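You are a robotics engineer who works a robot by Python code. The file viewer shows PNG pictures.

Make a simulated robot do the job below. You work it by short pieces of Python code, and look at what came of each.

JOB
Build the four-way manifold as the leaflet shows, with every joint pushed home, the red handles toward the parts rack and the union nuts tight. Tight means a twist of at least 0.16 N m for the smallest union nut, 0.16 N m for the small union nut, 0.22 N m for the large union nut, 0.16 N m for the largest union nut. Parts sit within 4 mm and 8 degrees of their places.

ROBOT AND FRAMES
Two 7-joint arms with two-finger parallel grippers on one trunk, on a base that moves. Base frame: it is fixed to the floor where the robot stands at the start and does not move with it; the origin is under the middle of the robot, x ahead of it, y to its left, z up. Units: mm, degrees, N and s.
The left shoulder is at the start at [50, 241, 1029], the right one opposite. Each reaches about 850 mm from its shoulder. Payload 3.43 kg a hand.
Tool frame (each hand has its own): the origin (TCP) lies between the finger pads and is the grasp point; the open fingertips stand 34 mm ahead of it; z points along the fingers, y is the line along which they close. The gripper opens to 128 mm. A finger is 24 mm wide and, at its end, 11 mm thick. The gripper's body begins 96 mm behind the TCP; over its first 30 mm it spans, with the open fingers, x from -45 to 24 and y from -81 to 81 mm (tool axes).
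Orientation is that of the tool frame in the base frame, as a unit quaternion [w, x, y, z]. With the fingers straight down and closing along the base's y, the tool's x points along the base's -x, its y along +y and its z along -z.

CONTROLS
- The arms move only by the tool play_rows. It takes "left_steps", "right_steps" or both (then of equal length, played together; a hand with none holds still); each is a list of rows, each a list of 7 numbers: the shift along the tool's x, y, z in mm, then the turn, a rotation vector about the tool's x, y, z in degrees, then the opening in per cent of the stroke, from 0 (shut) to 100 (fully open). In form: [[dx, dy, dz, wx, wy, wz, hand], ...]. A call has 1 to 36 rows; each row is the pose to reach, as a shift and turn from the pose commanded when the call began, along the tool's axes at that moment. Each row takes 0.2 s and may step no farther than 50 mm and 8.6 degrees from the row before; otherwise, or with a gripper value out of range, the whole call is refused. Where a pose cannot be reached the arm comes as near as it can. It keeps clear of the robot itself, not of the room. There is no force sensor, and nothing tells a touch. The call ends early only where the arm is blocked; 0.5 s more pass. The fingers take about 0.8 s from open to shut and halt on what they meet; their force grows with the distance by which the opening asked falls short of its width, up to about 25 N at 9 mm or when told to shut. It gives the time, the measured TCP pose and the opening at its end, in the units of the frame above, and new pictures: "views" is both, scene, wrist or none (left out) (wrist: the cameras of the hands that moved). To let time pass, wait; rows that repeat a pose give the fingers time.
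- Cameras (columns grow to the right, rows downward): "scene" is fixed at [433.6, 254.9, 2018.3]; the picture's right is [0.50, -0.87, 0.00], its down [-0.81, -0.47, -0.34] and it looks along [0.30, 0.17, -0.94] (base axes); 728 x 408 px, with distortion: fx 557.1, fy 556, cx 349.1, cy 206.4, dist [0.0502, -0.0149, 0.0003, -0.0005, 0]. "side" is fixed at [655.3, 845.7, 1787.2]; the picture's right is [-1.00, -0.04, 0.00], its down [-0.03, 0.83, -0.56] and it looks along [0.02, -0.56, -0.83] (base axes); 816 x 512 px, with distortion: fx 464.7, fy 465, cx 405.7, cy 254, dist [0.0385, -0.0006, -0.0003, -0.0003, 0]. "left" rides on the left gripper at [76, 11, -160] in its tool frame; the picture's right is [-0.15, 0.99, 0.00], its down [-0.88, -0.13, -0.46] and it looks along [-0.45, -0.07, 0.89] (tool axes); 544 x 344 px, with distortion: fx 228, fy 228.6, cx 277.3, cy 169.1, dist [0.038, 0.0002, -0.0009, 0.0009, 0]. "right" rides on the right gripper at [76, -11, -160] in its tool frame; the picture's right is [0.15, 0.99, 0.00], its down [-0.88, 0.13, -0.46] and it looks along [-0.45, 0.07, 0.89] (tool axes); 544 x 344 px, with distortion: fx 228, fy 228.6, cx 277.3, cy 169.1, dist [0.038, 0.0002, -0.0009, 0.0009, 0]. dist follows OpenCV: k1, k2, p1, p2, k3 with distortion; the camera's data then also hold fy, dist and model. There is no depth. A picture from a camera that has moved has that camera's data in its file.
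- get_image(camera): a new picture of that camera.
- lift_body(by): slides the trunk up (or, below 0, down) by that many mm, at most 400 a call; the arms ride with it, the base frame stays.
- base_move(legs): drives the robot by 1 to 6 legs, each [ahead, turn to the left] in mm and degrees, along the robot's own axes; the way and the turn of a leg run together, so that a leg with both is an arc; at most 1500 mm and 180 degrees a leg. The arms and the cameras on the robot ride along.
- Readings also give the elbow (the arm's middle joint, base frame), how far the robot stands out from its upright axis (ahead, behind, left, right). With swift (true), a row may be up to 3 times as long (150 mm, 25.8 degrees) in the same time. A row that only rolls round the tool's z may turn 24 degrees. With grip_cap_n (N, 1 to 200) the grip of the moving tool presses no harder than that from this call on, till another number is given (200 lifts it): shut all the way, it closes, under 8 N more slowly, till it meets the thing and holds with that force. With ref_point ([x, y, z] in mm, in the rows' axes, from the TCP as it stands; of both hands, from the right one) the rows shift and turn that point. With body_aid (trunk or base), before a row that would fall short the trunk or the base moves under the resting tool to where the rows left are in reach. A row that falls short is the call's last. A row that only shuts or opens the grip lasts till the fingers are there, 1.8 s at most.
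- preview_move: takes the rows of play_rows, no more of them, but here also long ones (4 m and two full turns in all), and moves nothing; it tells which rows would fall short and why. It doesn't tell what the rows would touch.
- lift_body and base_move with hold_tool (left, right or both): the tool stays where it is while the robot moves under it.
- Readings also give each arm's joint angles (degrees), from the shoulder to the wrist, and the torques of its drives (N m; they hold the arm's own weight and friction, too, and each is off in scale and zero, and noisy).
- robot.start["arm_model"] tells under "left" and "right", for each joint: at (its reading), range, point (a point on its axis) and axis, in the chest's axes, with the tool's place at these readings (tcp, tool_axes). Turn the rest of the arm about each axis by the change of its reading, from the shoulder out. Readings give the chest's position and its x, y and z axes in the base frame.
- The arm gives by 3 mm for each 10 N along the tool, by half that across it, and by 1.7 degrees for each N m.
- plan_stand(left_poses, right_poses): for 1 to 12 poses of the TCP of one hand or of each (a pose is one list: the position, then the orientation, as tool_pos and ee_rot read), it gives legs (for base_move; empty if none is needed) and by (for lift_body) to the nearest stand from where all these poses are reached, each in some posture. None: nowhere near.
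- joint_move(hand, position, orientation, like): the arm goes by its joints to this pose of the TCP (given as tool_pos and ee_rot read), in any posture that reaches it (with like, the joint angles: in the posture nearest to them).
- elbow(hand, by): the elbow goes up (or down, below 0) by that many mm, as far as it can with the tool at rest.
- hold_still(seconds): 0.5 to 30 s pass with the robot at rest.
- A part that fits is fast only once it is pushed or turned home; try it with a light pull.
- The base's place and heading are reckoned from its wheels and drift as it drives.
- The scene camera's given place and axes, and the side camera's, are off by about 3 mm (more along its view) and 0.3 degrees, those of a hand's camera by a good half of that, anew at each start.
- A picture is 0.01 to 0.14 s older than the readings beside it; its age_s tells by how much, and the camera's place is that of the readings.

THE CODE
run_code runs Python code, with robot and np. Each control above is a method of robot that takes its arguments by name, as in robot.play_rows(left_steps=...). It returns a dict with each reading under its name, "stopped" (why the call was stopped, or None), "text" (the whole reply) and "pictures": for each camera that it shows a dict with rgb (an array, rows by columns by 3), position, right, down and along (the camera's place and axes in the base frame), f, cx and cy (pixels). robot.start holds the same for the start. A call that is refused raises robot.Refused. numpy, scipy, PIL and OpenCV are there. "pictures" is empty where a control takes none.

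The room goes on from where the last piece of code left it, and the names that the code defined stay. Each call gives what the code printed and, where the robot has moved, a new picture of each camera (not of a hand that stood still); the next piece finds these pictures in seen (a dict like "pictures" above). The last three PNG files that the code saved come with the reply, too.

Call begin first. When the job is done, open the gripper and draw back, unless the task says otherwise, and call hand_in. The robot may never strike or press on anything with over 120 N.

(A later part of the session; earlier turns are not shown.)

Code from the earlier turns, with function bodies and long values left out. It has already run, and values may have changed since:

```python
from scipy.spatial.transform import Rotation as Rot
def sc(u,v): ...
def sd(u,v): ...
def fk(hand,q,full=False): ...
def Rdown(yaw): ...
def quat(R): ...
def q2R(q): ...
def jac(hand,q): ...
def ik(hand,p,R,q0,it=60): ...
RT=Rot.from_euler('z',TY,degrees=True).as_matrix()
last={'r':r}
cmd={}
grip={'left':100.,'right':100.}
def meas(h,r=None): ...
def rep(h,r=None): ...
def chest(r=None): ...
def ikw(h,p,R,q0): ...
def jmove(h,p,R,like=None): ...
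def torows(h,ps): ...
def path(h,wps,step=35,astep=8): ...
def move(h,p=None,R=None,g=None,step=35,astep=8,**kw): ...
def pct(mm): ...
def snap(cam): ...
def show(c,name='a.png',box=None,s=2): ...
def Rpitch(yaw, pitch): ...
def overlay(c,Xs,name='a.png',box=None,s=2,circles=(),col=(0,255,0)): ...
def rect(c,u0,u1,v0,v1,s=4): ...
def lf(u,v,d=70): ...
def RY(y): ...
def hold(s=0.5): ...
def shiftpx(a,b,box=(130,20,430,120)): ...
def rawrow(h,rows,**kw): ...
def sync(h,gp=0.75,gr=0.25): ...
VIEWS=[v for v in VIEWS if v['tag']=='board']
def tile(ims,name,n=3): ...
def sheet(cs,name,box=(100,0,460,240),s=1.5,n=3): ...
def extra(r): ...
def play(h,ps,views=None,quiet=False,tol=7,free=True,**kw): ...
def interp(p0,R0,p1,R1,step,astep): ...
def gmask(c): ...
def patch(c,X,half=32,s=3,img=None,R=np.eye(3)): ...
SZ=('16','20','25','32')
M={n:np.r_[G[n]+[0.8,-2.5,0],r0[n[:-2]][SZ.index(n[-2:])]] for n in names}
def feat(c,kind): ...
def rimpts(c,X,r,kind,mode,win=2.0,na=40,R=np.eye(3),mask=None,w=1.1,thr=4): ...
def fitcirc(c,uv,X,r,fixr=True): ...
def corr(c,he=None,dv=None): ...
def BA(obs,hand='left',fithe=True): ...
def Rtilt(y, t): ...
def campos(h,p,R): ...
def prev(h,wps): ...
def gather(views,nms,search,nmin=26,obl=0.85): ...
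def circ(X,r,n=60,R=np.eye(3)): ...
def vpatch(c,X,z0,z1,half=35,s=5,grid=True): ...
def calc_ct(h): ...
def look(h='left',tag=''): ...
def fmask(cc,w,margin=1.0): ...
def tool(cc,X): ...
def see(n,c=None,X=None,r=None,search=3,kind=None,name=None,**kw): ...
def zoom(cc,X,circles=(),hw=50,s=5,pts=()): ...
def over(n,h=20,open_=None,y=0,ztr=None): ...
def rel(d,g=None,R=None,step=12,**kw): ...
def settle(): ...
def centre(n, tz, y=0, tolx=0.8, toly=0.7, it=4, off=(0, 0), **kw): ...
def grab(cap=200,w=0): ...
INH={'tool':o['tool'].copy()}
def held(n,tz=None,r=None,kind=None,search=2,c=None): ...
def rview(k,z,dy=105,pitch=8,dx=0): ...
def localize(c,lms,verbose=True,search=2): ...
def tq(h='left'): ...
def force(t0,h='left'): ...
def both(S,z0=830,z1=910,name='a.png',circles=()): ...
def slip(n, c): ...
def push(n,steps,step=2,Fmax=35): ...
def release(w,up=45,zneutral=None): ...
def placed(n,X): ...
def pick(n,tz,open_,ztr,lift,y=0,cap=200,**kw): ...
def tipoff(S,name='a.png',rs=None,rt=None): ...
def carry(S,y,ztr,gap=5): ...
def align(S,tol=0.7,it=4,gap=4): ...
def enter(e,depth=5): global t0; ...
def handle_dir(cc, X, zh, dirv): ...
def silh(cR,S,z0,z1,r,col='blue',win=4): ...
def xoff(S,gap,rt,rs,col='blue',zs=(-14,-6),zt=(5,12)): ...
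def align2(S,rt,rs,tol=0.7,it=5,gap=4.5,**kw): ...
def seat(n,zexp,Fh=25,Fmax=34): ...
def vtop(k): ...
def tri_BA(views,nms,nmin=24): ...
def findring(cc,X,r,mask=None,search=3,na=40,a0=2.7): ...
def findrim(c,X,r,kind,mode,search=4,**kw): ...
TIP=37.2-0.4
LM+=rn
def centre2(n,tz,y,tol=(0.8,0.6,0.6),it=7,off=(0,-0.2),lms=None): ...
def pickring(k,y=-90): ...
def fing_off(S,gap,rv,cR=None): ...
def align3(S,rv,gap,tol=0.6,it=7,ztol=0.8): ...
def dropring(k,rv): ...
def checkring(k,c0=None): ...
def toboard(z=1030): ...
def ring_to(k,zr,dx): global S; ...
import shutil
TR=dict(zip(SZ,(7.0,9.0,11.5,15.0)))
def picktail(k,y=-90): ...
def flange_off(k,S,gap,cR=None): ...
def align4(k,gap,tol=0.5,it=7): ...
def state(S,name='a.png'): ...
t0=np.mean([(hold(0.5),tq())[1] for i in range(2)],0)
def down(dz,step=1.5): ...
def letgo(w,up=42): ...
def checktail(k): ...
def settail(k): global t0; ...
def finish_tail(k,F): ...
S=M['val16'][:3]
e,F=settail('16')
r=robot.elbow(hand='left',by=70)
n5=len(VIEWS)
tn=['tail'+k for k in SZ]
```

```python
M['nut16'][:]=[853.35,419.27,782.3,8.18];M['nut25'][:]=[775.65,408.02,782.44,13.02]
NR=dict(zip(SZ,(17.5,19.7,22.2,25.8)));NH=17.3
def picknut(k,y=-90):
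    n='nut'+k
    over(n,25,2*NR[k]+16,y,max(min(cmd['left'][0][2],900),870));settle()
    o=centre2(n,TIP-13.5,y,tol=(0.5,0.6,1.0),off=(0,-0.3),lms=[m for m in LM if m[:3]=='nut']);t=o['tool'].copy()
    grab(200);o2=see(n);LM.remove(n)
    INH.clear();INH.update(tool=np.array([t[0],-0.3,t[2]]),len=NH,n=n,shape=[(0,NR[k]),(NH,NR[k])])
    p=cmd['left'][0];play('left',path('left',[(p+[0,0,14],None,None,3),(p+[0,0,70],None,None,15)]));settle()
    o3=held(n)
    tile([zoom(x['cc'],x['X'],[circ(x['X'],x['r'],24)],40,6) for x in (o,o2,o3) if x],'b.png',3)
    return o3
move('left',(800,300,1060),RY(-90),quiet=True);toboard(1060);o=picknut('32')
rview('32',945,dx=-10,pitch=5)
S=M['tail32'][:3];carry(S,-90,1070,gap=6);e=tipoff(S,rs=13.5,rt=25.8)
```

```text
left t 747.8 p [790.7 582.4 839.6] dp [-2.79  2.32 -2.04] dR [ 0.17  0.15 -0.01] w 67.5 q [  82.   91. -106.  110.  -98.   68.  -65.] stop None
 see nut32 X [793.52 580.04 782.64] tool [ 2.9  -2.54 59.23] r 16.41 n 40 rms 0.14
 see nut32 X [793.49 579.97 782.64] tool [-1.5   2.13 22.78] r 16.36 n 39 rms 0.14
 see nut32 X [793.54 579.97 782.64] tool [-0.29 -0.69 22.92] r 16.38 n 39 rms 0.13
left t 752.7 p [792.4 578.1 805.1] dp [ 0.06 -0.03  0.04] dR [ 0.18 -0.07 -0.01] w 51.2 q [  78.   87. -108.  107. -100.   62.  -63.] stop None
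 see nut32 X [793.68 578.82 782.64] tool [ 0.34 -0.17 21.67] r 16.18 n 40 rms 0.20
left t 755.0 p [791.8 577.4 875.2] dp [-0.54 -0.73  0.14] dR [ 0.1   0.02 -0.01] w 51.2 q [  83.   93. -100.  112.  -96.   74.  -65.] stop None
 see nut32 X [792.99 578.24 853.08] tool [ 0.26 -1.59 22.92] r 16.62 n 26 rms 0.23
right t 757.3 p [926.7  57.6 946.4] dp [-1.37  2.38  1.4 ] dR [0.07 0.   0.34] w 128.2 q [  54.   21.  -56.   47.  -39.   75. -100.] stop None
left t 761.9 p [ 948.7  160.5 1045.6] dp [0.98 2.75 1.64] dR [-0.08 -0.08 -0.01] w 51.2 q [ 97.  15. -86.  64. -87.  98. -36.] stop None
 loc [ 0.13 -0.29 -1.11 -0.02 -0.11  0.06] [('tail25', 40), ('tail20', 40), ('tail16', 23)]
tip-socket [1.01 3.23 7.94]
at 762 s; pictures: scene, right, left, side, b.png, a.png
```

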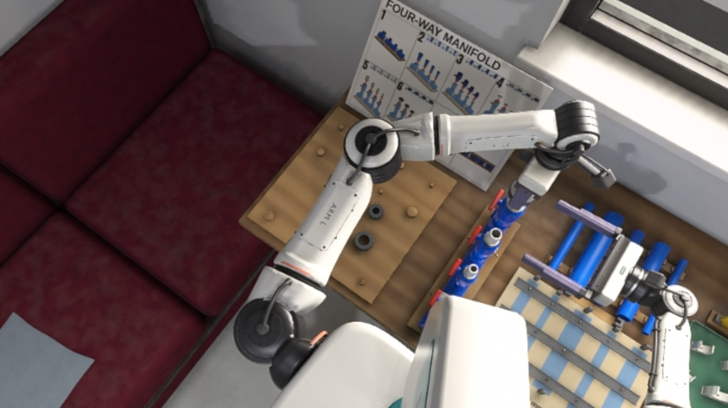

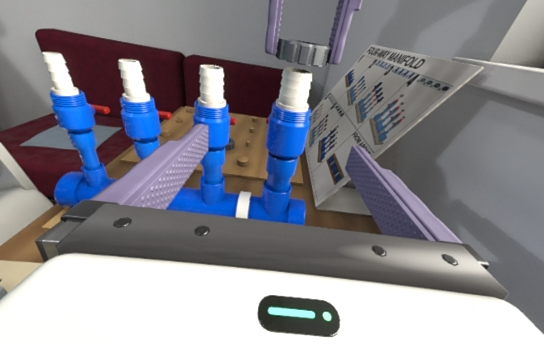

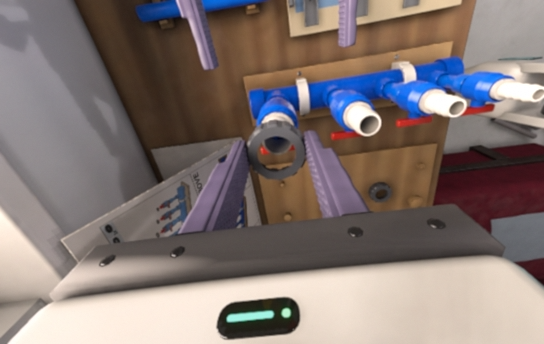

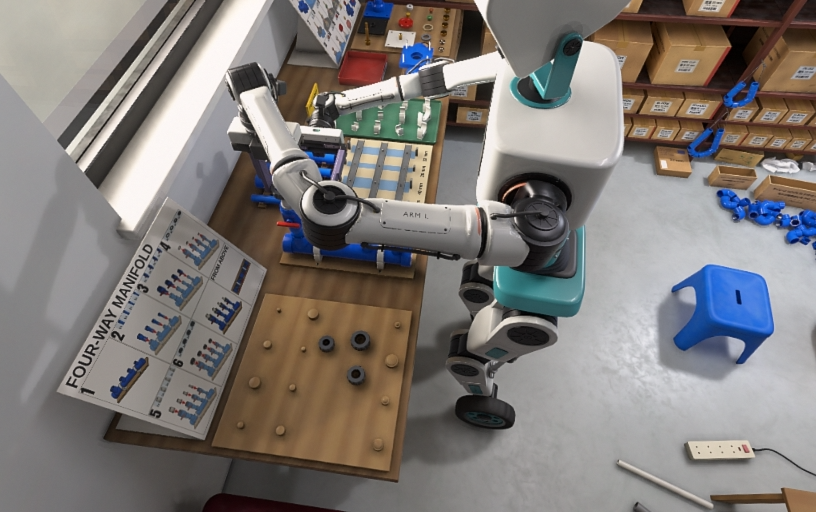

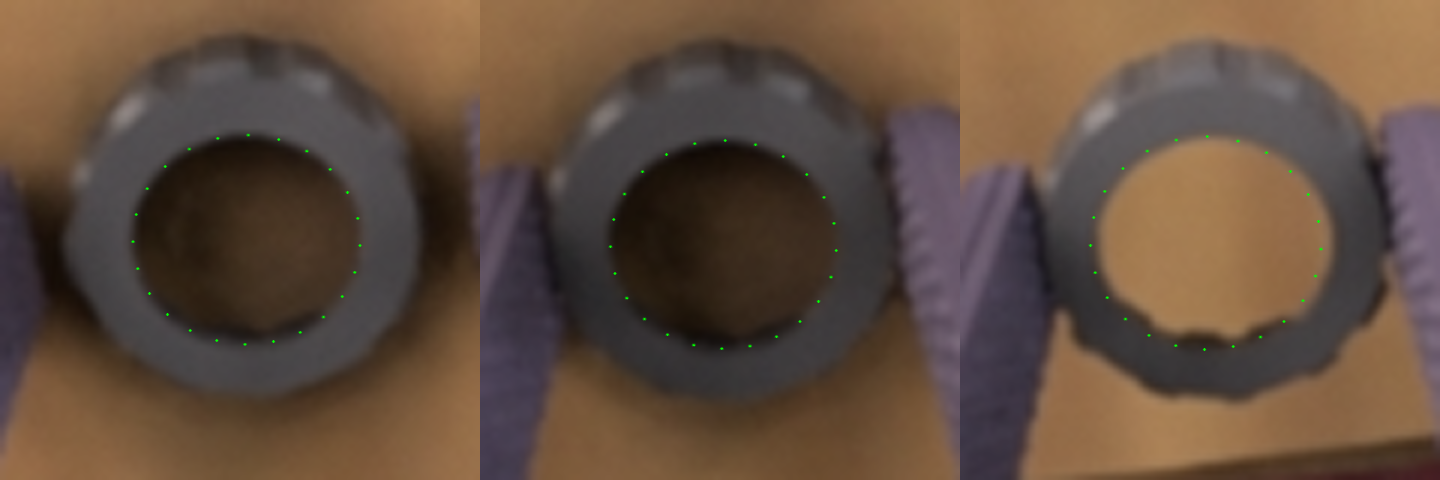

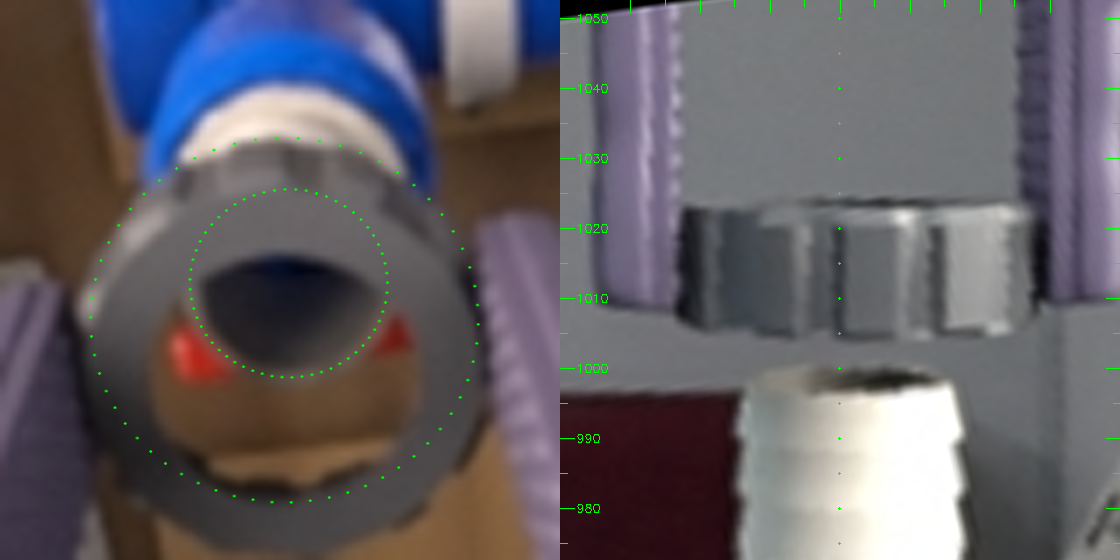

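```python
BR=dict(zip(SZ,(8.0,10.0,12.4,16.0)))
def nut_dx(k,gap):
    S=M['tail'+k][:3];cR=look('right');w=last['r']['left_grip_width']
    im=vpatch(corr(cR),S,S[2]+gap+21,S[2]+gap+33,50,5,False).astype(float).mean(0);u=np.arange(im.shape[0])/5-50
    f=np.clip((im[:,2]-im[:,1]-8)/10,0,1)*np.clip((im[:,1]-35)/20,0,1)*(im[:,2]<im[:,0]+70);cs=[]
    for sg in(-1,1):
        m=np.abs(u-sg*(w/2+5.5))<11;cs.append(((f*m*u).sum()/(f*m).sum(),(f*m).sum()/5))
    b=silh(cR,S,S[2]+min(gap,0)-12,S[2]+min(gap,0)-5,BR[k],'white',5)
    dx=(cs[0][0]+cs[1][0])/2-0.6-b[0];print(' fingers',np.round(cs,2).ravel(),'tail',np.round(b,2),'dx %.2f'%dx);return dx
def align5(k,gap,tol=0.45,it=8):
    S=M['tail'+k][:3]
    for i in range(it):
        e=tipoff(S,None);dx=nut_dx(k,e[2])
        if abs(dx-e[0])<2: e[0]=0.6*dx+0.4*e[0]
        print(' e',e);e=RT@e
        if (np.hypot(*e[:2])<tol and abs(e[2]-gap)<1.5) or i==it-1: break
        rel([-e[0],-e[1],gap-e[2]],quiet=True,step=3);settle()
    return e
INH['tool'][0]=-0.2
e=align5('32',3,tol=1.0);e=align5('32',-8);tipoff(S,rs=13.5,rt=25.8)
```

```text
loc [ 0.02  0.47 -3.01  0.21  0.23  0.31] [('nut25', 26), ('tail25', 40), ('tail20', 40), ('tail16', 23)]
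tip-socket [0.57 4.03 6.04]
 fingers [-28.83  12.14  33.21  14.27] tail [ 1.26 15.69 11.43] dx 0.33
 e [0.43 4.03 6.04]
 loc [ 0.86  0.08 -1.28 -0.01 -0.11 -0.03] [('tail25', 40), ('tail20', 40), ('tail16', 26)]
tip-socket [-0.21 -1.2   5.43]
 fingers [-30.16  12.36  33.04  14.63] tail [ 1.23 15.63  9.2 ] dx -0.39
 e [-0.32 -1.2   5.43]
 loc [ 0.13  0.7  -0.82  0.   -0.15 -0.03] [('tail25', 40), ('tail20', 40), ('tail16', 21)]
tip-socket [0.22 0.18 2.62]
 fingers [-29.74  12.21  33.22  14.19] tail [ 1.19 15.58  8.85] dx -0.05
 e [0.06 0.18 2.62]
 loc [-0.01  1.27 -2.1   0.08  0.07  0.11] [('nut25', 21), ('tail25', 40), ('tail20', 40), ('tail16', 21)]
tip-socket [-0.13  0.78  1.34]
 fingers [-29.72  11.96  33.32  13.83] tail [ 1.18 15.58  8.2 ] dx 0.02
 e [-0.04  0.78  1.34]
 loc [ 0.28  0.71 -0.4   0.   -0.07 -0.01] [('tail25', 40), ('tail20', 40)]
tip-socket [ 1.12 -0.92 -6.46]
 fingers [-28.8   12.33  34.38  14.26] tail [ 1.25 15.64  7.83] dx 0.94
 e [ 1.01 -0.92 -6.46]
 loc [ 1.36  0.74 -0.16  0.01 -0.04 -0.01] [('tail25', 40), ('tail20', 40)]
tip-socket [-1.34 -0.3  -8.55]
 fingers [-30.88  12.31  32.16  14.08] tail [ 1.34 15.63  7.74] dx -1.30
 e [-1.31 -0.3  -8.55]
 loc [-0.17 -1.04 -0.76 -0.02 -0.06  0.06] [('tail25', 40), ('tail20', 40)]
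tip-socket [ 0.3  -0.83 -6.82]
 fingers [-29.57  12.3   33.43  14.33] tail [ 1.26 15.62  7.58] dx 0.07
 e [ 0.16 -0.83 -6.82]
 loc [-0.27  0.84  0.22  0.01  0.01 -0.01] [('tail25', 40), ('tail20', 40)]
tip-socket [-0.39  0.24 -9.24]
 fingers [-29.94  12.27  32.74  14.57] tail [ 1.31 15.67  8.18] dx -0.51
 e [-0.46  0.24 -9.24]
 loc [ 0.01  0.61 -0.23  0.   -0.04 -0.01] [('tail25', 40), ('tail20', 40)]
tip-socket [-0.17  0.07 -7.83]
 fingers [-30.    11.9   33.06  13.43] tail [ 1.31 15.62  6.76] dx -0.38
 e [-0.29  0.07 -7.83]
 loc [ 0.01  0.61 -0.23  0.   -0.05 -0.01] [('tail25', 40), ('tail20', 40)]
tip-socket [-0.16  0.07 -7.83]
at 771 s; pictures: scene, left, side, a.png
```

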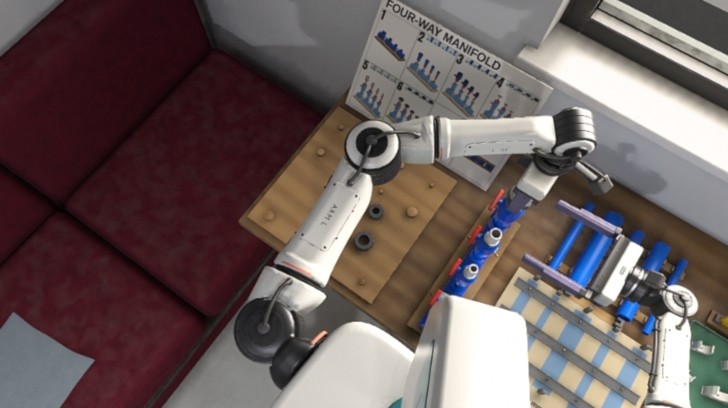

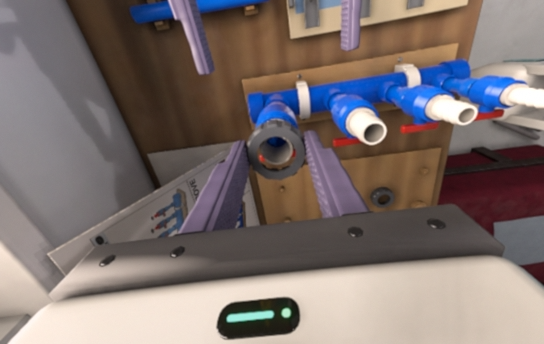

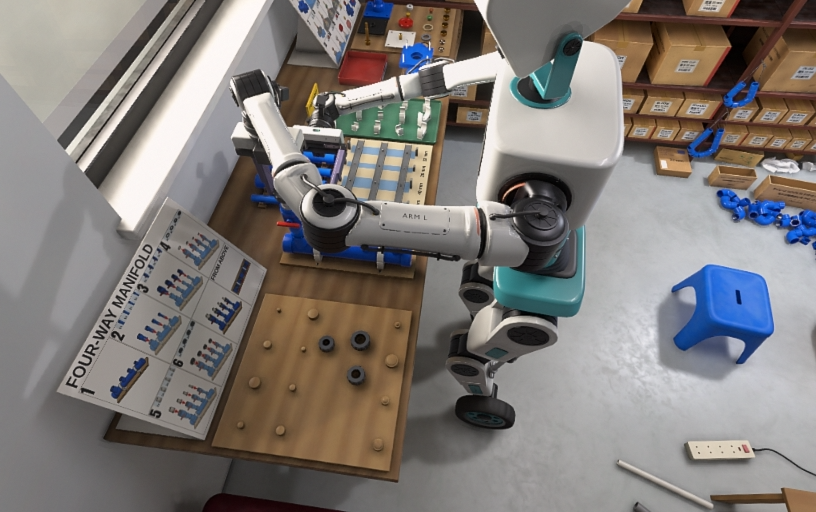

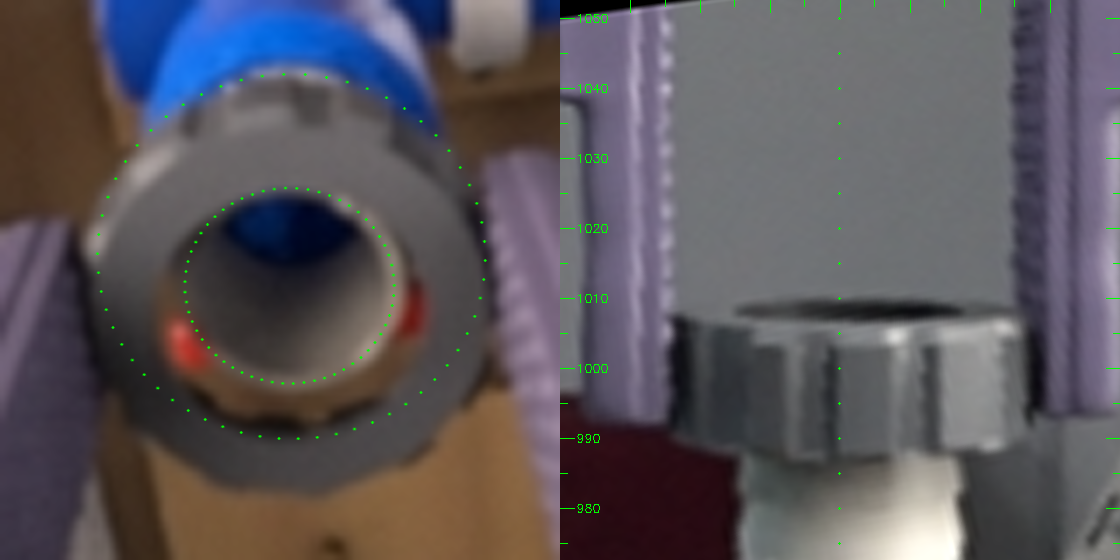

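```python
LMnuts=[m for m in LM if m[:3]=='nut'];LM=[m for m in LM if m[:3]!='nut']
def nstate(k,name=None):
    V=M['val'+k][:3];T=M['tail'+k][:3]
    c=look();cc=localize(c,LM,False);p,R=cc['tcp'];b=p+R@(INH['tool']+[0,0,NH]);e=RT.T@(b-T);e[2]=b[2]-V[2];F=force(t0)
    print('nut bottom: xy from tail, z over lip',e,'F',F,'t7 %.2f'%(tq()[6]-t0[6]),'cmd-read',(cmd['left'][0]-meas('left')[0]))
    if name:
        cR=look('right');tile([zoom(cc,V+[0,0,15],[],40,7),vpatch(corr(cR),V,V[2]-35,V[2]+45-1/7,40-1/14,7)],name,2)
    return e,F
t0=np.mean([(hold(0.5),tq())[1] for i in range(3)],0)
rel(-np.r_[e[:2],0]+[0,0,-11],step=1.5,free=False,quiet=True);hold(0.5);e,F=nstate('32','b.png')
if F[2]<3:
    rel(-RT@np.r_[e[:2],0]*0.7+[0,0,-11],step=1.5,free=False,quiet=True);hold(0.5);e,F=nstate('32','a.png')
```

```text
nut bottom: xy from tail, z over lip [ 0.48 -0.18 17.23] F [ 0.07  0.5  -0.05] t7 0.00 cmd-read [-0.17 -1.13  0.48]
nut bottom: xy from tail, z over lip [-0.4   0.22  6.7 ] F [ 0.05 -0.28 -0.1 ] t7 -0.01 cmd-read [-0.69 -0.97  0.28]
at 777 s; pictures: scene, left, side, b.png, a.png
```

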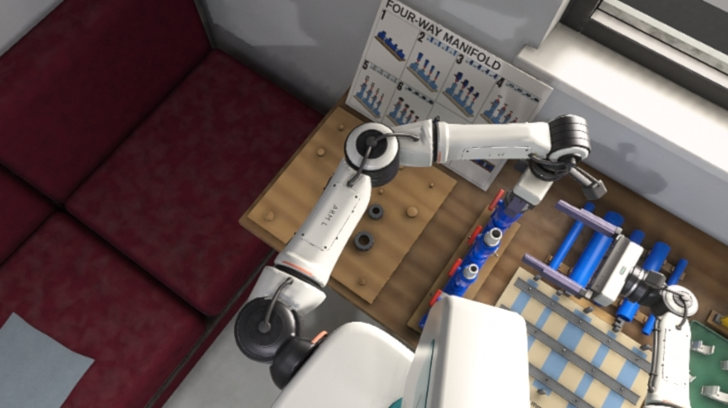

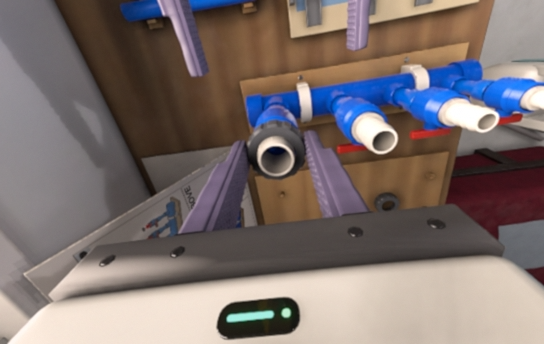

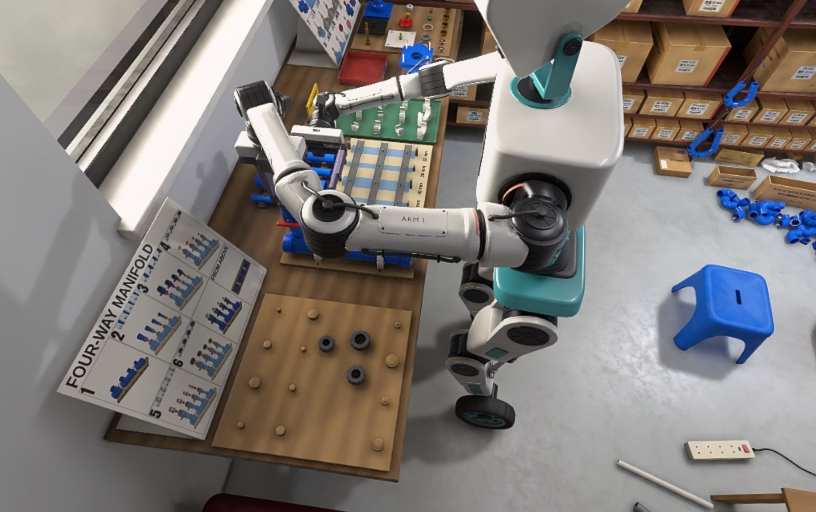

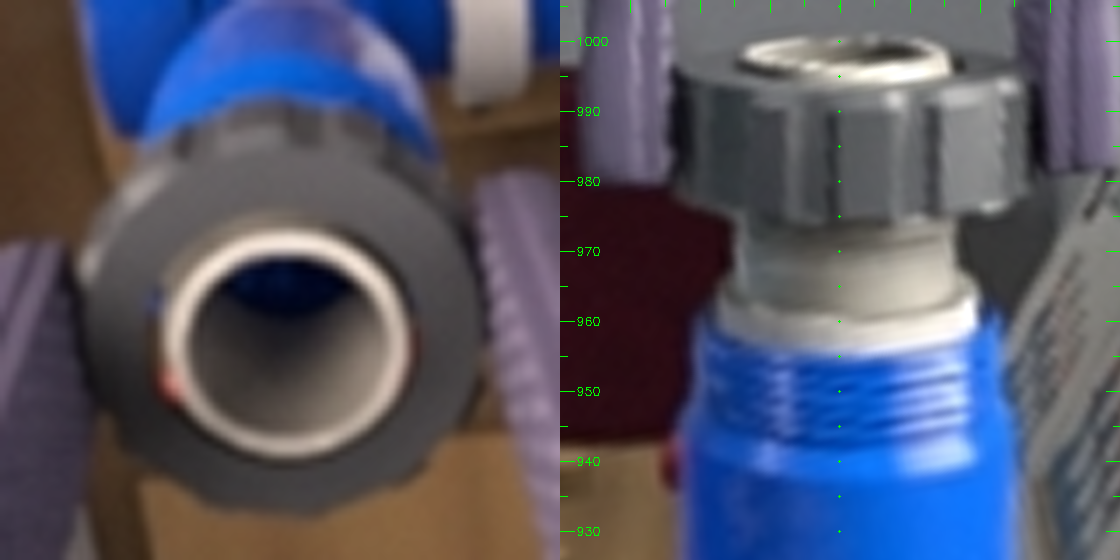

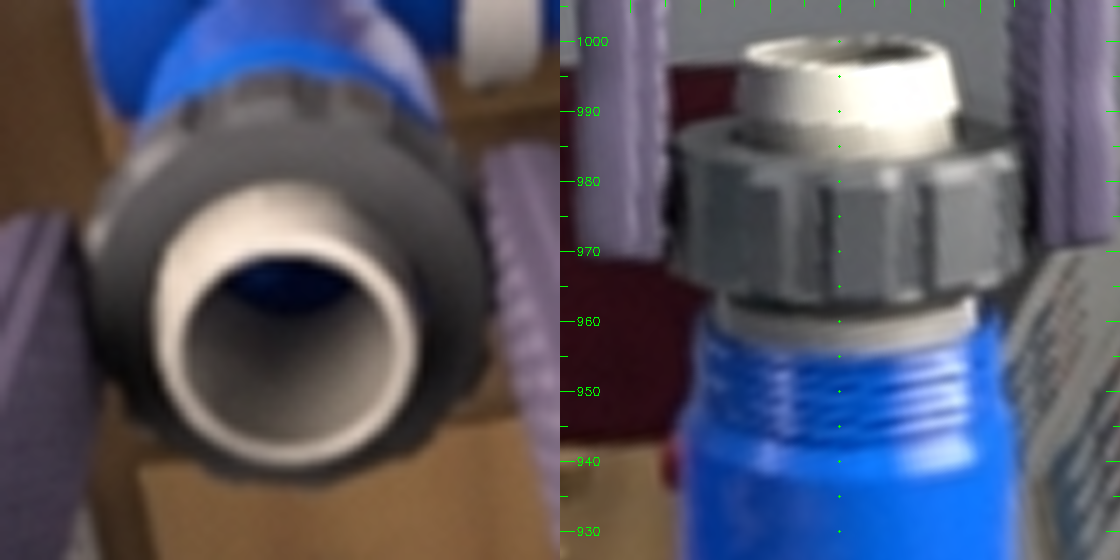

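```python
def tothread(k,e,first=True):
    for i in range(9):
        dz=max(2.0,e[2]-1) if i==0 else 2.0
        rel((-RT@np.r_[e[:2],0]*0.6 if e[2]>1 else 0)+np.array([0,0,-dz]),step=1.5,free=False,quiet=True,tol=12);hold(0.5);e,F=nstate(k)
        if F[2]>4: break
    return nstate(k,'a.png')
e,F=tothread('32',e)
```

```text
nut bottom: xy from tail, z over lip [0.14 0.51 1.41] F [ 0.05  0.05 -0.31] t7 -0.01 cmd-read [-0.27  1.17  0.28]
nut bottom: xy from tail, z over lip [-0.66  0.19 -1.04] F [ 0.18  0.43 -0.26] t7 0.00 cmd-read [-0.28 -0.62 -0.42]
nut bottom: xy from tail, z over lip [-0.05 -0.01 -2.85] F [1.06 0.28 0.52] t7 0.00 cmd-read [-0.48 -0.42  0.18]
nut bottom: xy from tail, z over lip [ 0.02  0.48 -4.59] F [0.81 1.31 1.05] t7 -0.01 cmd-read [-0.78 -1.62 -0.42]
nut bottom: xy from tail, z over lip [ 0.05  0.45 -4.56] F [0.34 1.91 6.78] t7 -0.01 cmd-read [-0.78 -1.62 -2.42]
nut bottom: xy from tail, z over lip [ 0.05  0.44 -4.56] F [0.34 1.91 6.78] t7 -0.01 cmd-read [-0.78 -1.62 -2.42]
at 783 s; pictures: scene, left, side, a.png
```

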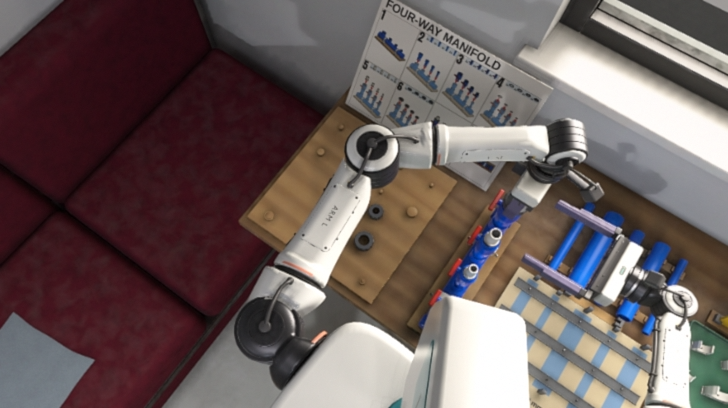

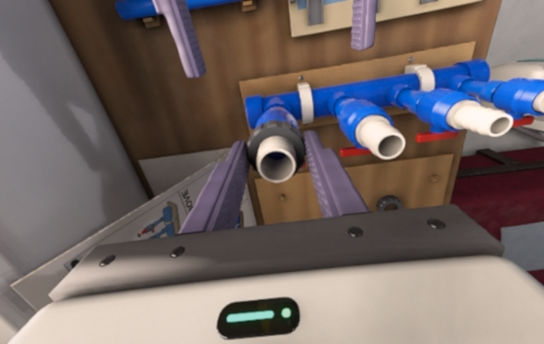

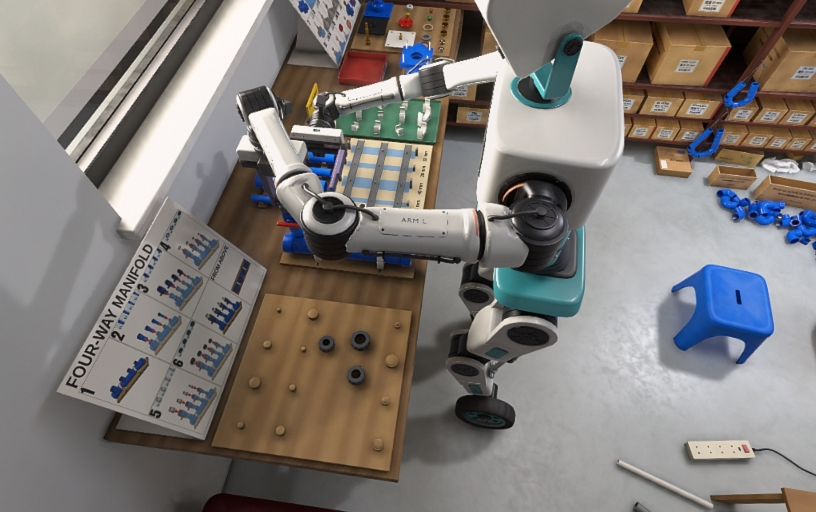

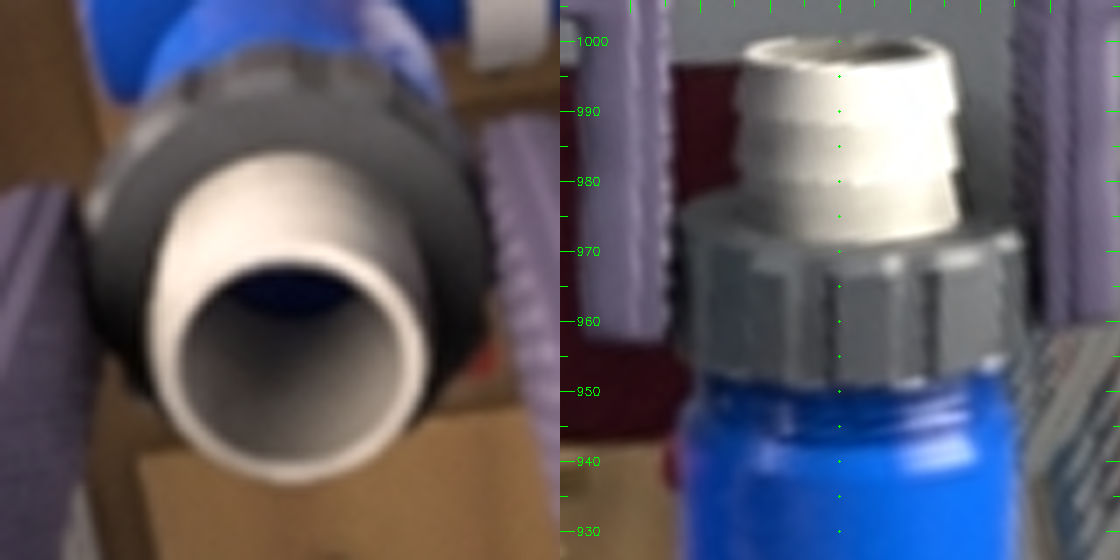

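```python
YAW={'y':-90.}
def turn(dy,dz=0,dxy=(0,0),astep=12,g=None,free=False,**kw):
    n=int(np.ceil(abs(dy)/astep));p=cmd['left'][0];y0=YAW['y'];g=grip['left'] if g is None else g
    ps=[(p+np.array([dxy[0],dxy[1],dz])*i/n,RY(y0+dy*i/n),g) for i in range(1,n+1)]
    # keep every row a pure roll about the tool's z
    R0=cmd['left'][1];ps=[(pp,R0@Rot.from_euler('z',-dy*(i+1)/n,degrees=True).as_matrix(),gg) for i,(pp,_,gg) in enumerate(ps)]
    r=play('left',ps,free=free,quiet=True,tol=12,**kw);YAW['y']=y0+dy;return r
def nst(k,name=None,nh=2):
    V=M['val'+k][:3]
    T=np.mean([(hold(0.5),tq())[1] for i in range(nh)],0)
    c=look();cc=corr(c);p,R=cc['tcp'];pm,Rm=meas('left');F=force(t0)
    lag=Rot.from_matrix(cmd['left'][1].T@Rm).as_rotvec(degrees=True)
    print('yaw %.0f q7 %.0f'%(YAW['y'],last['r']['left_joint angles'][6]),'z %.1f %.1f'%(pm[2]-INH['tool'][2]-NH-V[2],p[2]-INH['tool'][2]-NH-V[2]),'F',F.round(1),'t7 %.2f'%(T[6]-t0[6]),'cmd-read',(cmd['left'][0]-pm).round(1),'lag',lag.round(2),'w',last['r']['left_grip_width'])
    if name:
        cR=look('right');tile([zoom(cc,V+[0,0,15],[],40,7),vpatch(corr(cR),V,V[2]-35,V[2]+45-1/7,40-1/14,7)],name,2)
    return F,T[6]-t0[6]
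print(t0)
for i in range(4):
    turn(-30,dz=0,grip_cap_n=12);F,t7=nst('32','a.png' if i==3 else None)
    if abs(t7)>0.25: break
```

```text
[22.1   0.07  4.24  0.48  0.09 -0.04  0.02]
yaw -120 q7 -65 z -4.4 -4.6 F [-2.2  2.   4.3] t7 -0.05 cmd-read [-1.1 -1.5 -2.2] lag [-0.38  0.06 -0.01] w 51.1
yaw -150 q7 -95 z -4.7 -5.2 F [-1.6  3.2  4.4] t7 -0.05 cmd-read [-0.7 -1.6 -1.9] lag [-0.17 -0.13 -0.09] w 51.1
yaw -180 q7 -125 z -5.4 -3.9 F [-2.4  1.9  4.5] t7 -0.04 cmd-read [-1.3 -2.  -1.2] lag [-0.17  0.28 -0.34] w 51.1
yaw -210 q7 -155 z -5.6 -4.5 F [-2.   1.8  2.5] t7 -0.05 cmd-read [-1.7 -2.1 -1. ] lag [0.07 0.4  0.03] w 51.1
at 791 s; pictures: scene, left, side, a.png
```

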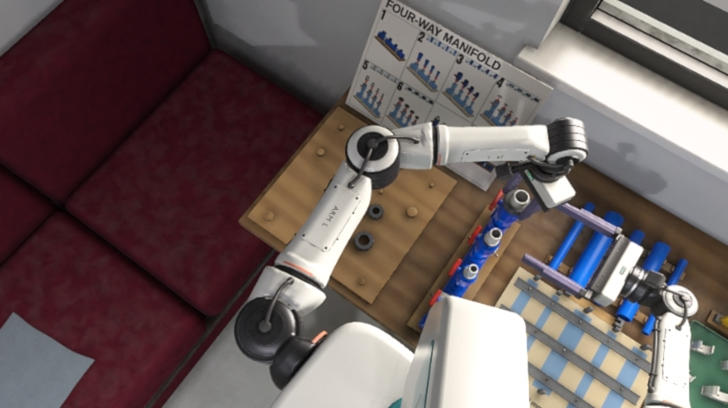

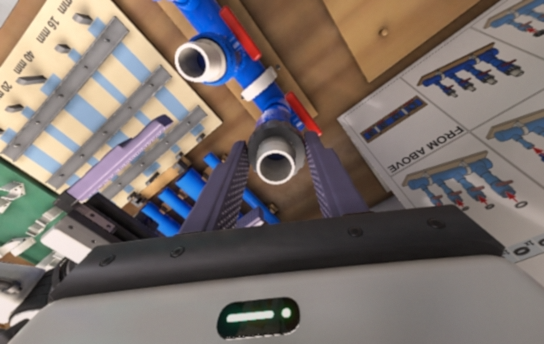

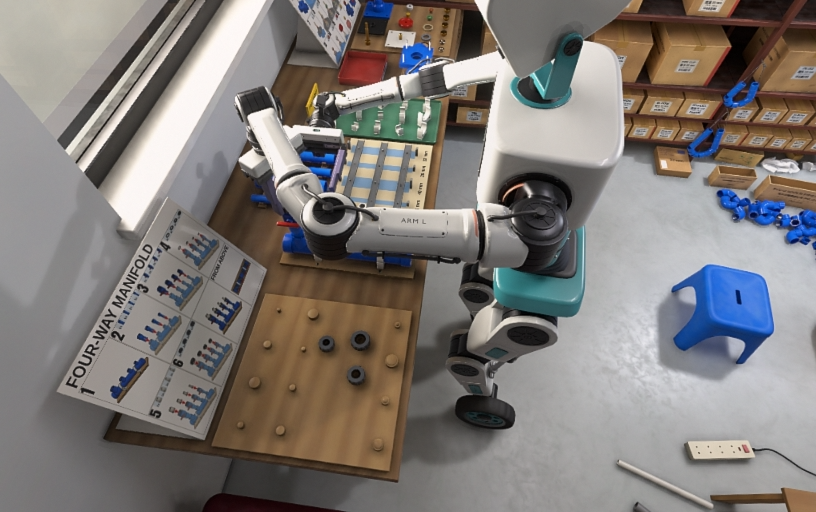

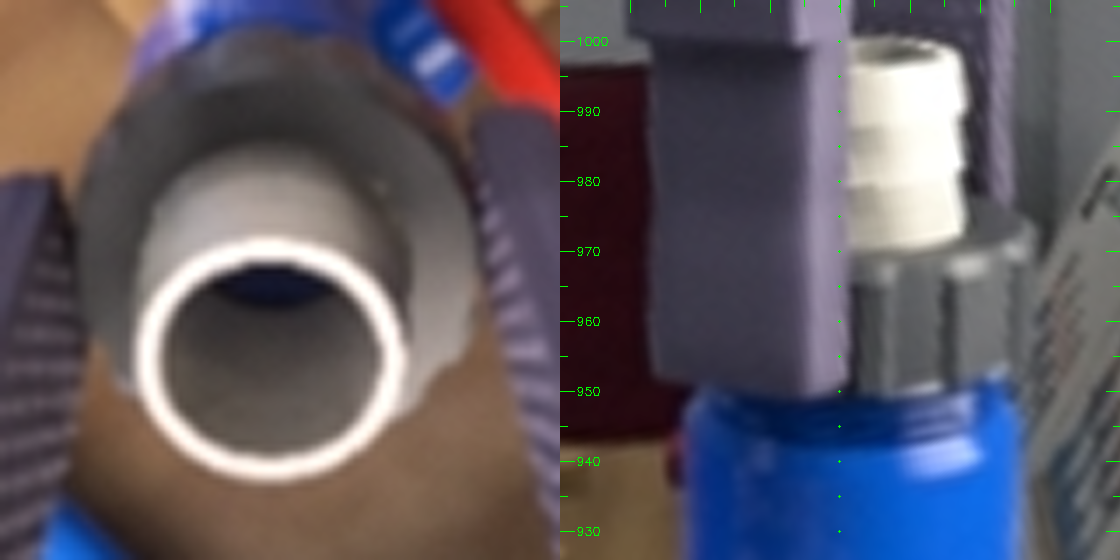

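```python
def regrip(k,zb,q7=158,cap=12):
    # zb: height of the nut's bottom over the lip
    V=M['val'+k][:3];n='tail'+k
    pm=meas('left')[0];p=cmd['left'][0].copy();p[2]=pm[2]
    play('left',[(p,cmd['left'][1],grip['left'])],free=False,quiet=True)
    play('left',[(p,cmd['left'][1],pct(2*NR[k]+15))]*2,quiet=True);settle()
    dy=q7-last['r']['left_joint angles'][6]
    turn(dy/2,astep=22,free=True);settle()
    d=np.r_[M[n][:2],0]-np.r_[cmd['left'][0][:2],0]
    turn(dy/2,dxy=d[:2],astep=22,free=True);settle()
    tz=TIP-13.5;ztcp=V[2]+zb+NH+tz;INH.clear()
    o=centre2(n,ztcp-M[n][2],YAW['y'],tol=(0.5,0.6,0.9),off=(0,-0.3),lms=tn)
    grab(cap)
    INH.update(tool=np.array([0,-0.3,o['cc']['tcp'][0][2]-(V[2]+zb+NH)]),len=NH,n='nut'+k,shape=[(0,NR[k]),(NH,NR[k])])
PITCH=3.0
def screw(k,step=40,tmax=0.13,qmin=-160,name='a.png'):
    t7=0
    while last['r']['left_joint angles'][6]-10>qmin:
        dy=min(step,last['r']['left_joint angles'][6]-qmin)
        turn(-dy,dz=-PITCH*dy/360,astep=14);F,t7=nst(k)
        if abs(t7)>tmax: break
    nst(k,name,1);return t7
regrip('32',-5.7);t0z=t0.copy();nst('32');t7=screw('32')
```

```text
see tail32 X [948.18 157.73 997.74] tool [-0.43 -0.61 -3.52] r 13.40 n 40 rms 0.12
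 see tail32 X [948.21 157.72 997.74] tool [-0.35 -0.65 -2.65] r 13.40 n 40 rms 0.10
left t 800.5 p [948.3 157.9 997.3] dp [-0.31 -0.13  0.05] dR [-0.1   0.01  0.01] w 52.3 q [ 94.  15. -91.  66. -86.  91. 158.] stop None
yaw 103 q7 158 z -3.5 -3.1 F [-0.7  0.2  0.1] t7 -0.00 cmd-read [ 0.3  0.1 -0. ] lag [ 0.03 -0.1  -0.01] w 52.3
yaw 63 q7 118 z -3.7 -4.3 F [ 0.   0.2 -0.1] t7 0.04 cmd-read [ 0.2  0.  -0.2] lag [ 0.17 -0.42  0.07] w 52.3
yaw 23 q7 78 z -4.0 -5.6 F [-1.   2.3 -0.5] t7 0.07 cmd-read [ 0.1  0.3 -0.2] lag [ 0.1  -0.23  0.18] w 52.3
yaw -17 q7 37 z -4.9 -4.6 F [-1.2  2.2  1.4] t7 -0.04 cmd-read [1.6 0.2 0.4] lag [-0.22 -0.22  0.16] w 52.3
yaw -57 q7 -2 z -5.1 -5.3 F [-1.4  2.3 -1. ] t7 -0.05 cmd-read [1.9 0.7 0.2] lag [-0.35  0.02  0.13] w 52.3
yaw -97 q7 -42 z -5.7 -3.8 F [-2.4 -0.9  2.5] t7 0.04 cmd-read [0.7 1.5 0.5] lag [-0.34  0.14  0.12] w 52.3
yaw -137 q7 -83 z -5.9 -4.2 F [-3.2  0.3 -0.5] t7 -0.04 cmd-read [0.5 1.2 0.4] lag [-0.5   0.2   0.23] w 52.3
yaw -177 q7 -122 z -5.7 -4.7 F [-1.2  2.2 -1. ] t7 0.05 cmd-read [ 1.3  1.2 -0.2] lag [-0.28  0.26  0.07] w 52.3
yaw -215 q7 -160 z -6.0 -6.2 F [-1.2  2.3  1.4] t7 -0.05 cmd-read [ 1.   1.6 -0.2] lag [-0.03  0.06  0.28] w 52.3
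yaw -215 q7 -160 z -6.0 -6.2 F [-1.1  2.3  1.4] t7 -0.04 cmd-read [ 1.   1.6 -0.2] lag [-0.03  0.06  0.28] w 52.3
at 818 s; pictures: scene, left, side, a.png
```

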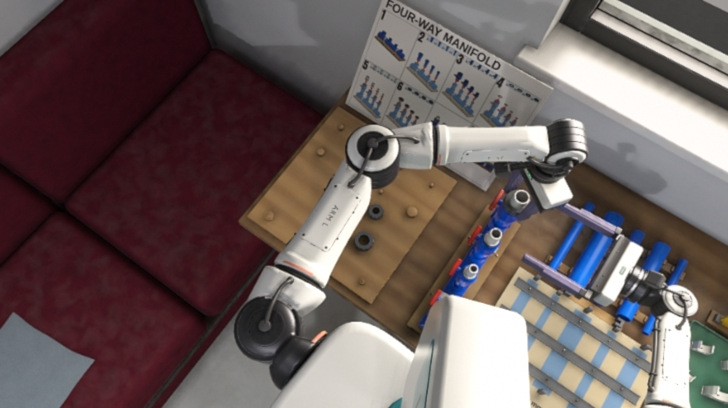

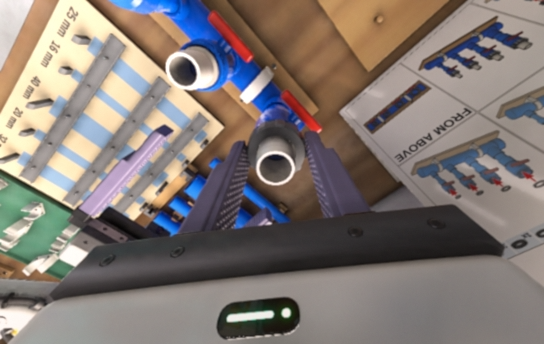

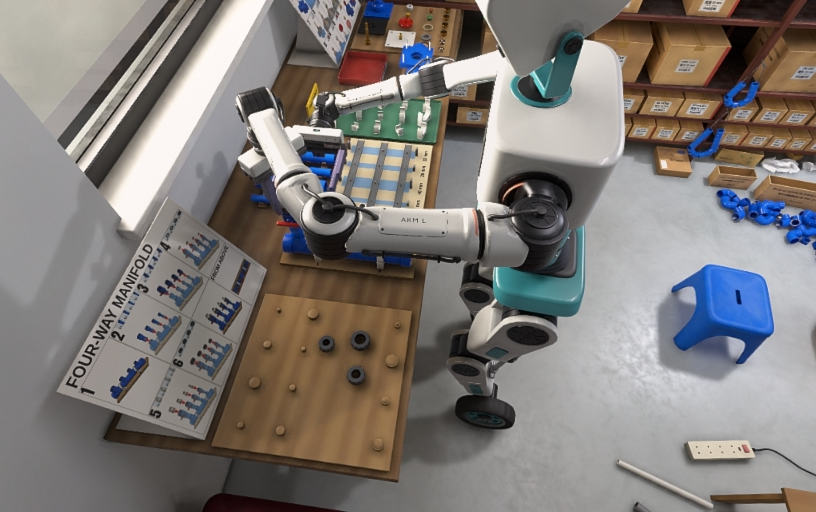

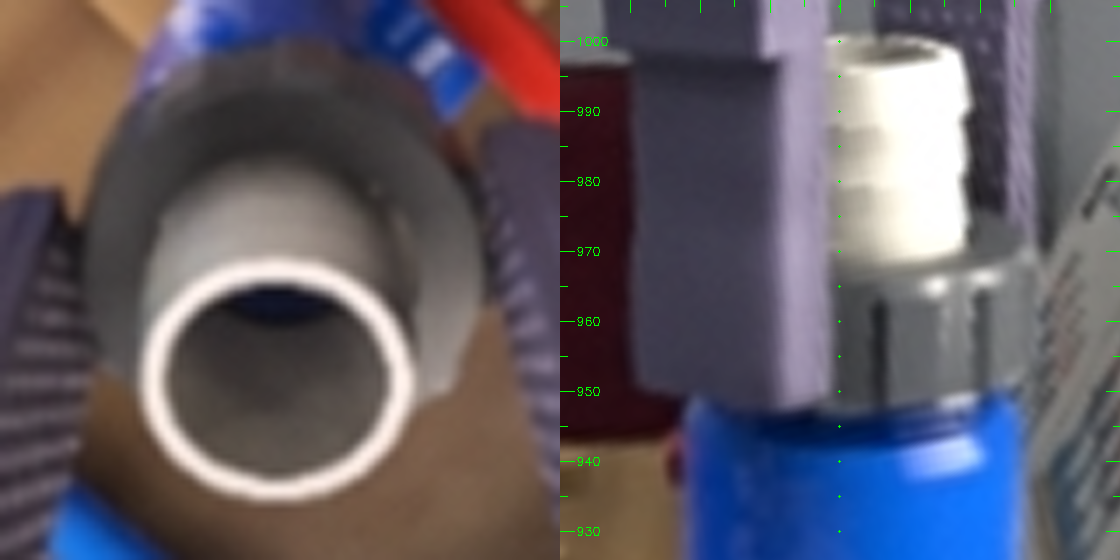

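```python
regrip('32',-8.2);nst('32');t7=screw('32',step=20)
```

```text
see tail32 X [948.19 157.69 997.74] tool [-1.84 -0.05 -4.35] r 13.42 n 40 rms 0.09
 see tail32 X [948.12 157.6  997.74] tool [ 1.35 -0.32 -4.3 ] r 13.41 n 40 rms 0.10
 see tail32 X [948.08 157.62 997.74] tool [-0.48 -0.49 -4.52] r 13.39 n 40 rms 0.11
left t 828.1 p [948.1 158.2 995.1] dp [0.3  0.57 0.6 ] dR [ 0.04  0.04 -0.1 ] w 51.3 q [ 92.  15. -87.  65. -90.  94. 158.] stop None
yaw 103 q7 158 z -6.3 -4.7 F [ 0.2  0.1 -0.2] t7 -0.01 cmd-read [-0.4 -0.7 -0.6] lag [0.04 0.04 0.1 ] w 51.3
yaw 83 q7 138 z -6.4 -4.4 F [-2.2 -0.9 -0.5] t7 0.02 cmd-read [-0.7 -0.8 -0.7] lag [ 0.25 -0.22 -0.09] w 51.3
yaw 63 q7 118 z -6.5 -5.9 F [-2.4 -1.  -0.3] t7 -0.04 cmd-read [-0.7 -0.7 -0.7] lag [0.4  0.11 0.34] w 51.3
yaw 43 q7 98 z -6.7 -6.4 F [-0.5  1.3  2.8] t7 -0.03 cmd-read [-0.8 -0.7 -0.7] lag [0.41 0.05 0.12] w 51.3
yaw 23 q7 78 z -6.8 -5.0 F [0.4 0.5 2.9] t7 -0.02 cmd-read [-0.6 -0.7 -0.8] lag [ 0.19 -0.05 -0.06] w 51.3
yaw 3 q7 58 z -6.7 -6.9 F [0.9 0.4 3.3] t7 -0.04 cmd-read [-0.2 -1.1 -1. ] lag [ 0.08 -0.07  0.29] w 51.3
yaw -17 q7 38 z -6.9 -7.5 F [1.1 0.4 3.2] t7 -0.04 cmd-read [-0.2 -0.9 -1. ] lag [-0.09 -0.28  0.05] w 51.3
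yaw -37 q7 17 z -7.1 -6.6 F [-0.9 -0.2  3. ] t7 -0.04 cmd-read [-0.2 -0.8 -1. ] lag [-0.21 -0.48  0.49] w 51.3
yaw -57 q7 -3 z -7.2 -6.8 F [-0.7  0.1  5.3] t7 -0.07 cmd-read [ 0.1 -0.8 -1. ] lag [-0.35 -0.12  0.4 ] w 51.3
yaw -77 q7 -23 z -6.5 -6.5 F [-2.6 -0.6  2.9] t7 -0.02 cmd-read [ 0.4 -1.  -1.9] lag [-0.37  0.1   0.42] w 51.1
yaw -97 q7 -43 z -6.6 -7.2 F [-0.6  0.   3.1] t7 -0.04 cmd-read [ 0.6 -0.8 -2. ] lag [-0.43  0.08  0.39] w 51.1
yaw -117 q7 -63 z -6.8 -6.9 F [-1.8  0.8  3. ] t7 -0.05 cmd-read [ 0.8 -1.  -1.9] lag [-0.46  0.25  0.44] w 51.1
yaw -137 q7 -82 z -7.0 -7.4 F [-1.8  0.6  3.3] t7 -0.06 cmd-read [ 1.1  0.1 -1.9] lag [-0.31  0.35  0.23] w 51.3
yaw -157 q7 -102 z -7.2 -5.2 F [-0.1  0.9  3.2] t7 -0.04 cmd-read [ 1.3  0.  -1.9] lag [-0.34  0.26  0.18] w 51.3
yaw -177 q7 -123 z -7.3 -7.6 F [-1.8  0.2  3. ] t7 -0.03 cmd-read [ 1.2 -0.2 -1.9] lag [-0.3   0.19  0.52] w 51.3
yaw -197 q7 -143 z -7.5 -6.3 F [-1.9  1.   5.3] t7 -0.05 cmd-read [ 1.  -0.2 -1.9] lag [-0.18  0.1   0.63] w 51.3
yaw -215 q7 -160 z -7.0 -7.7 F [-0.9  0.3  5.1] t7 -0.04 cmd-read [ 0.1 -0.8 -2.5] lag [-0.07  0.09  0.41] w 51.3
yaw -215 q7 -160 z -7.0 -7.7 F [-1.   0.3  5.1] t7 -0.05 cmd-read [ 0.1 -0.8 -2.5] lag [-0.07  0.09  0.41] w 51.3
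at 858 s; pictures: scene, side, a.png
```

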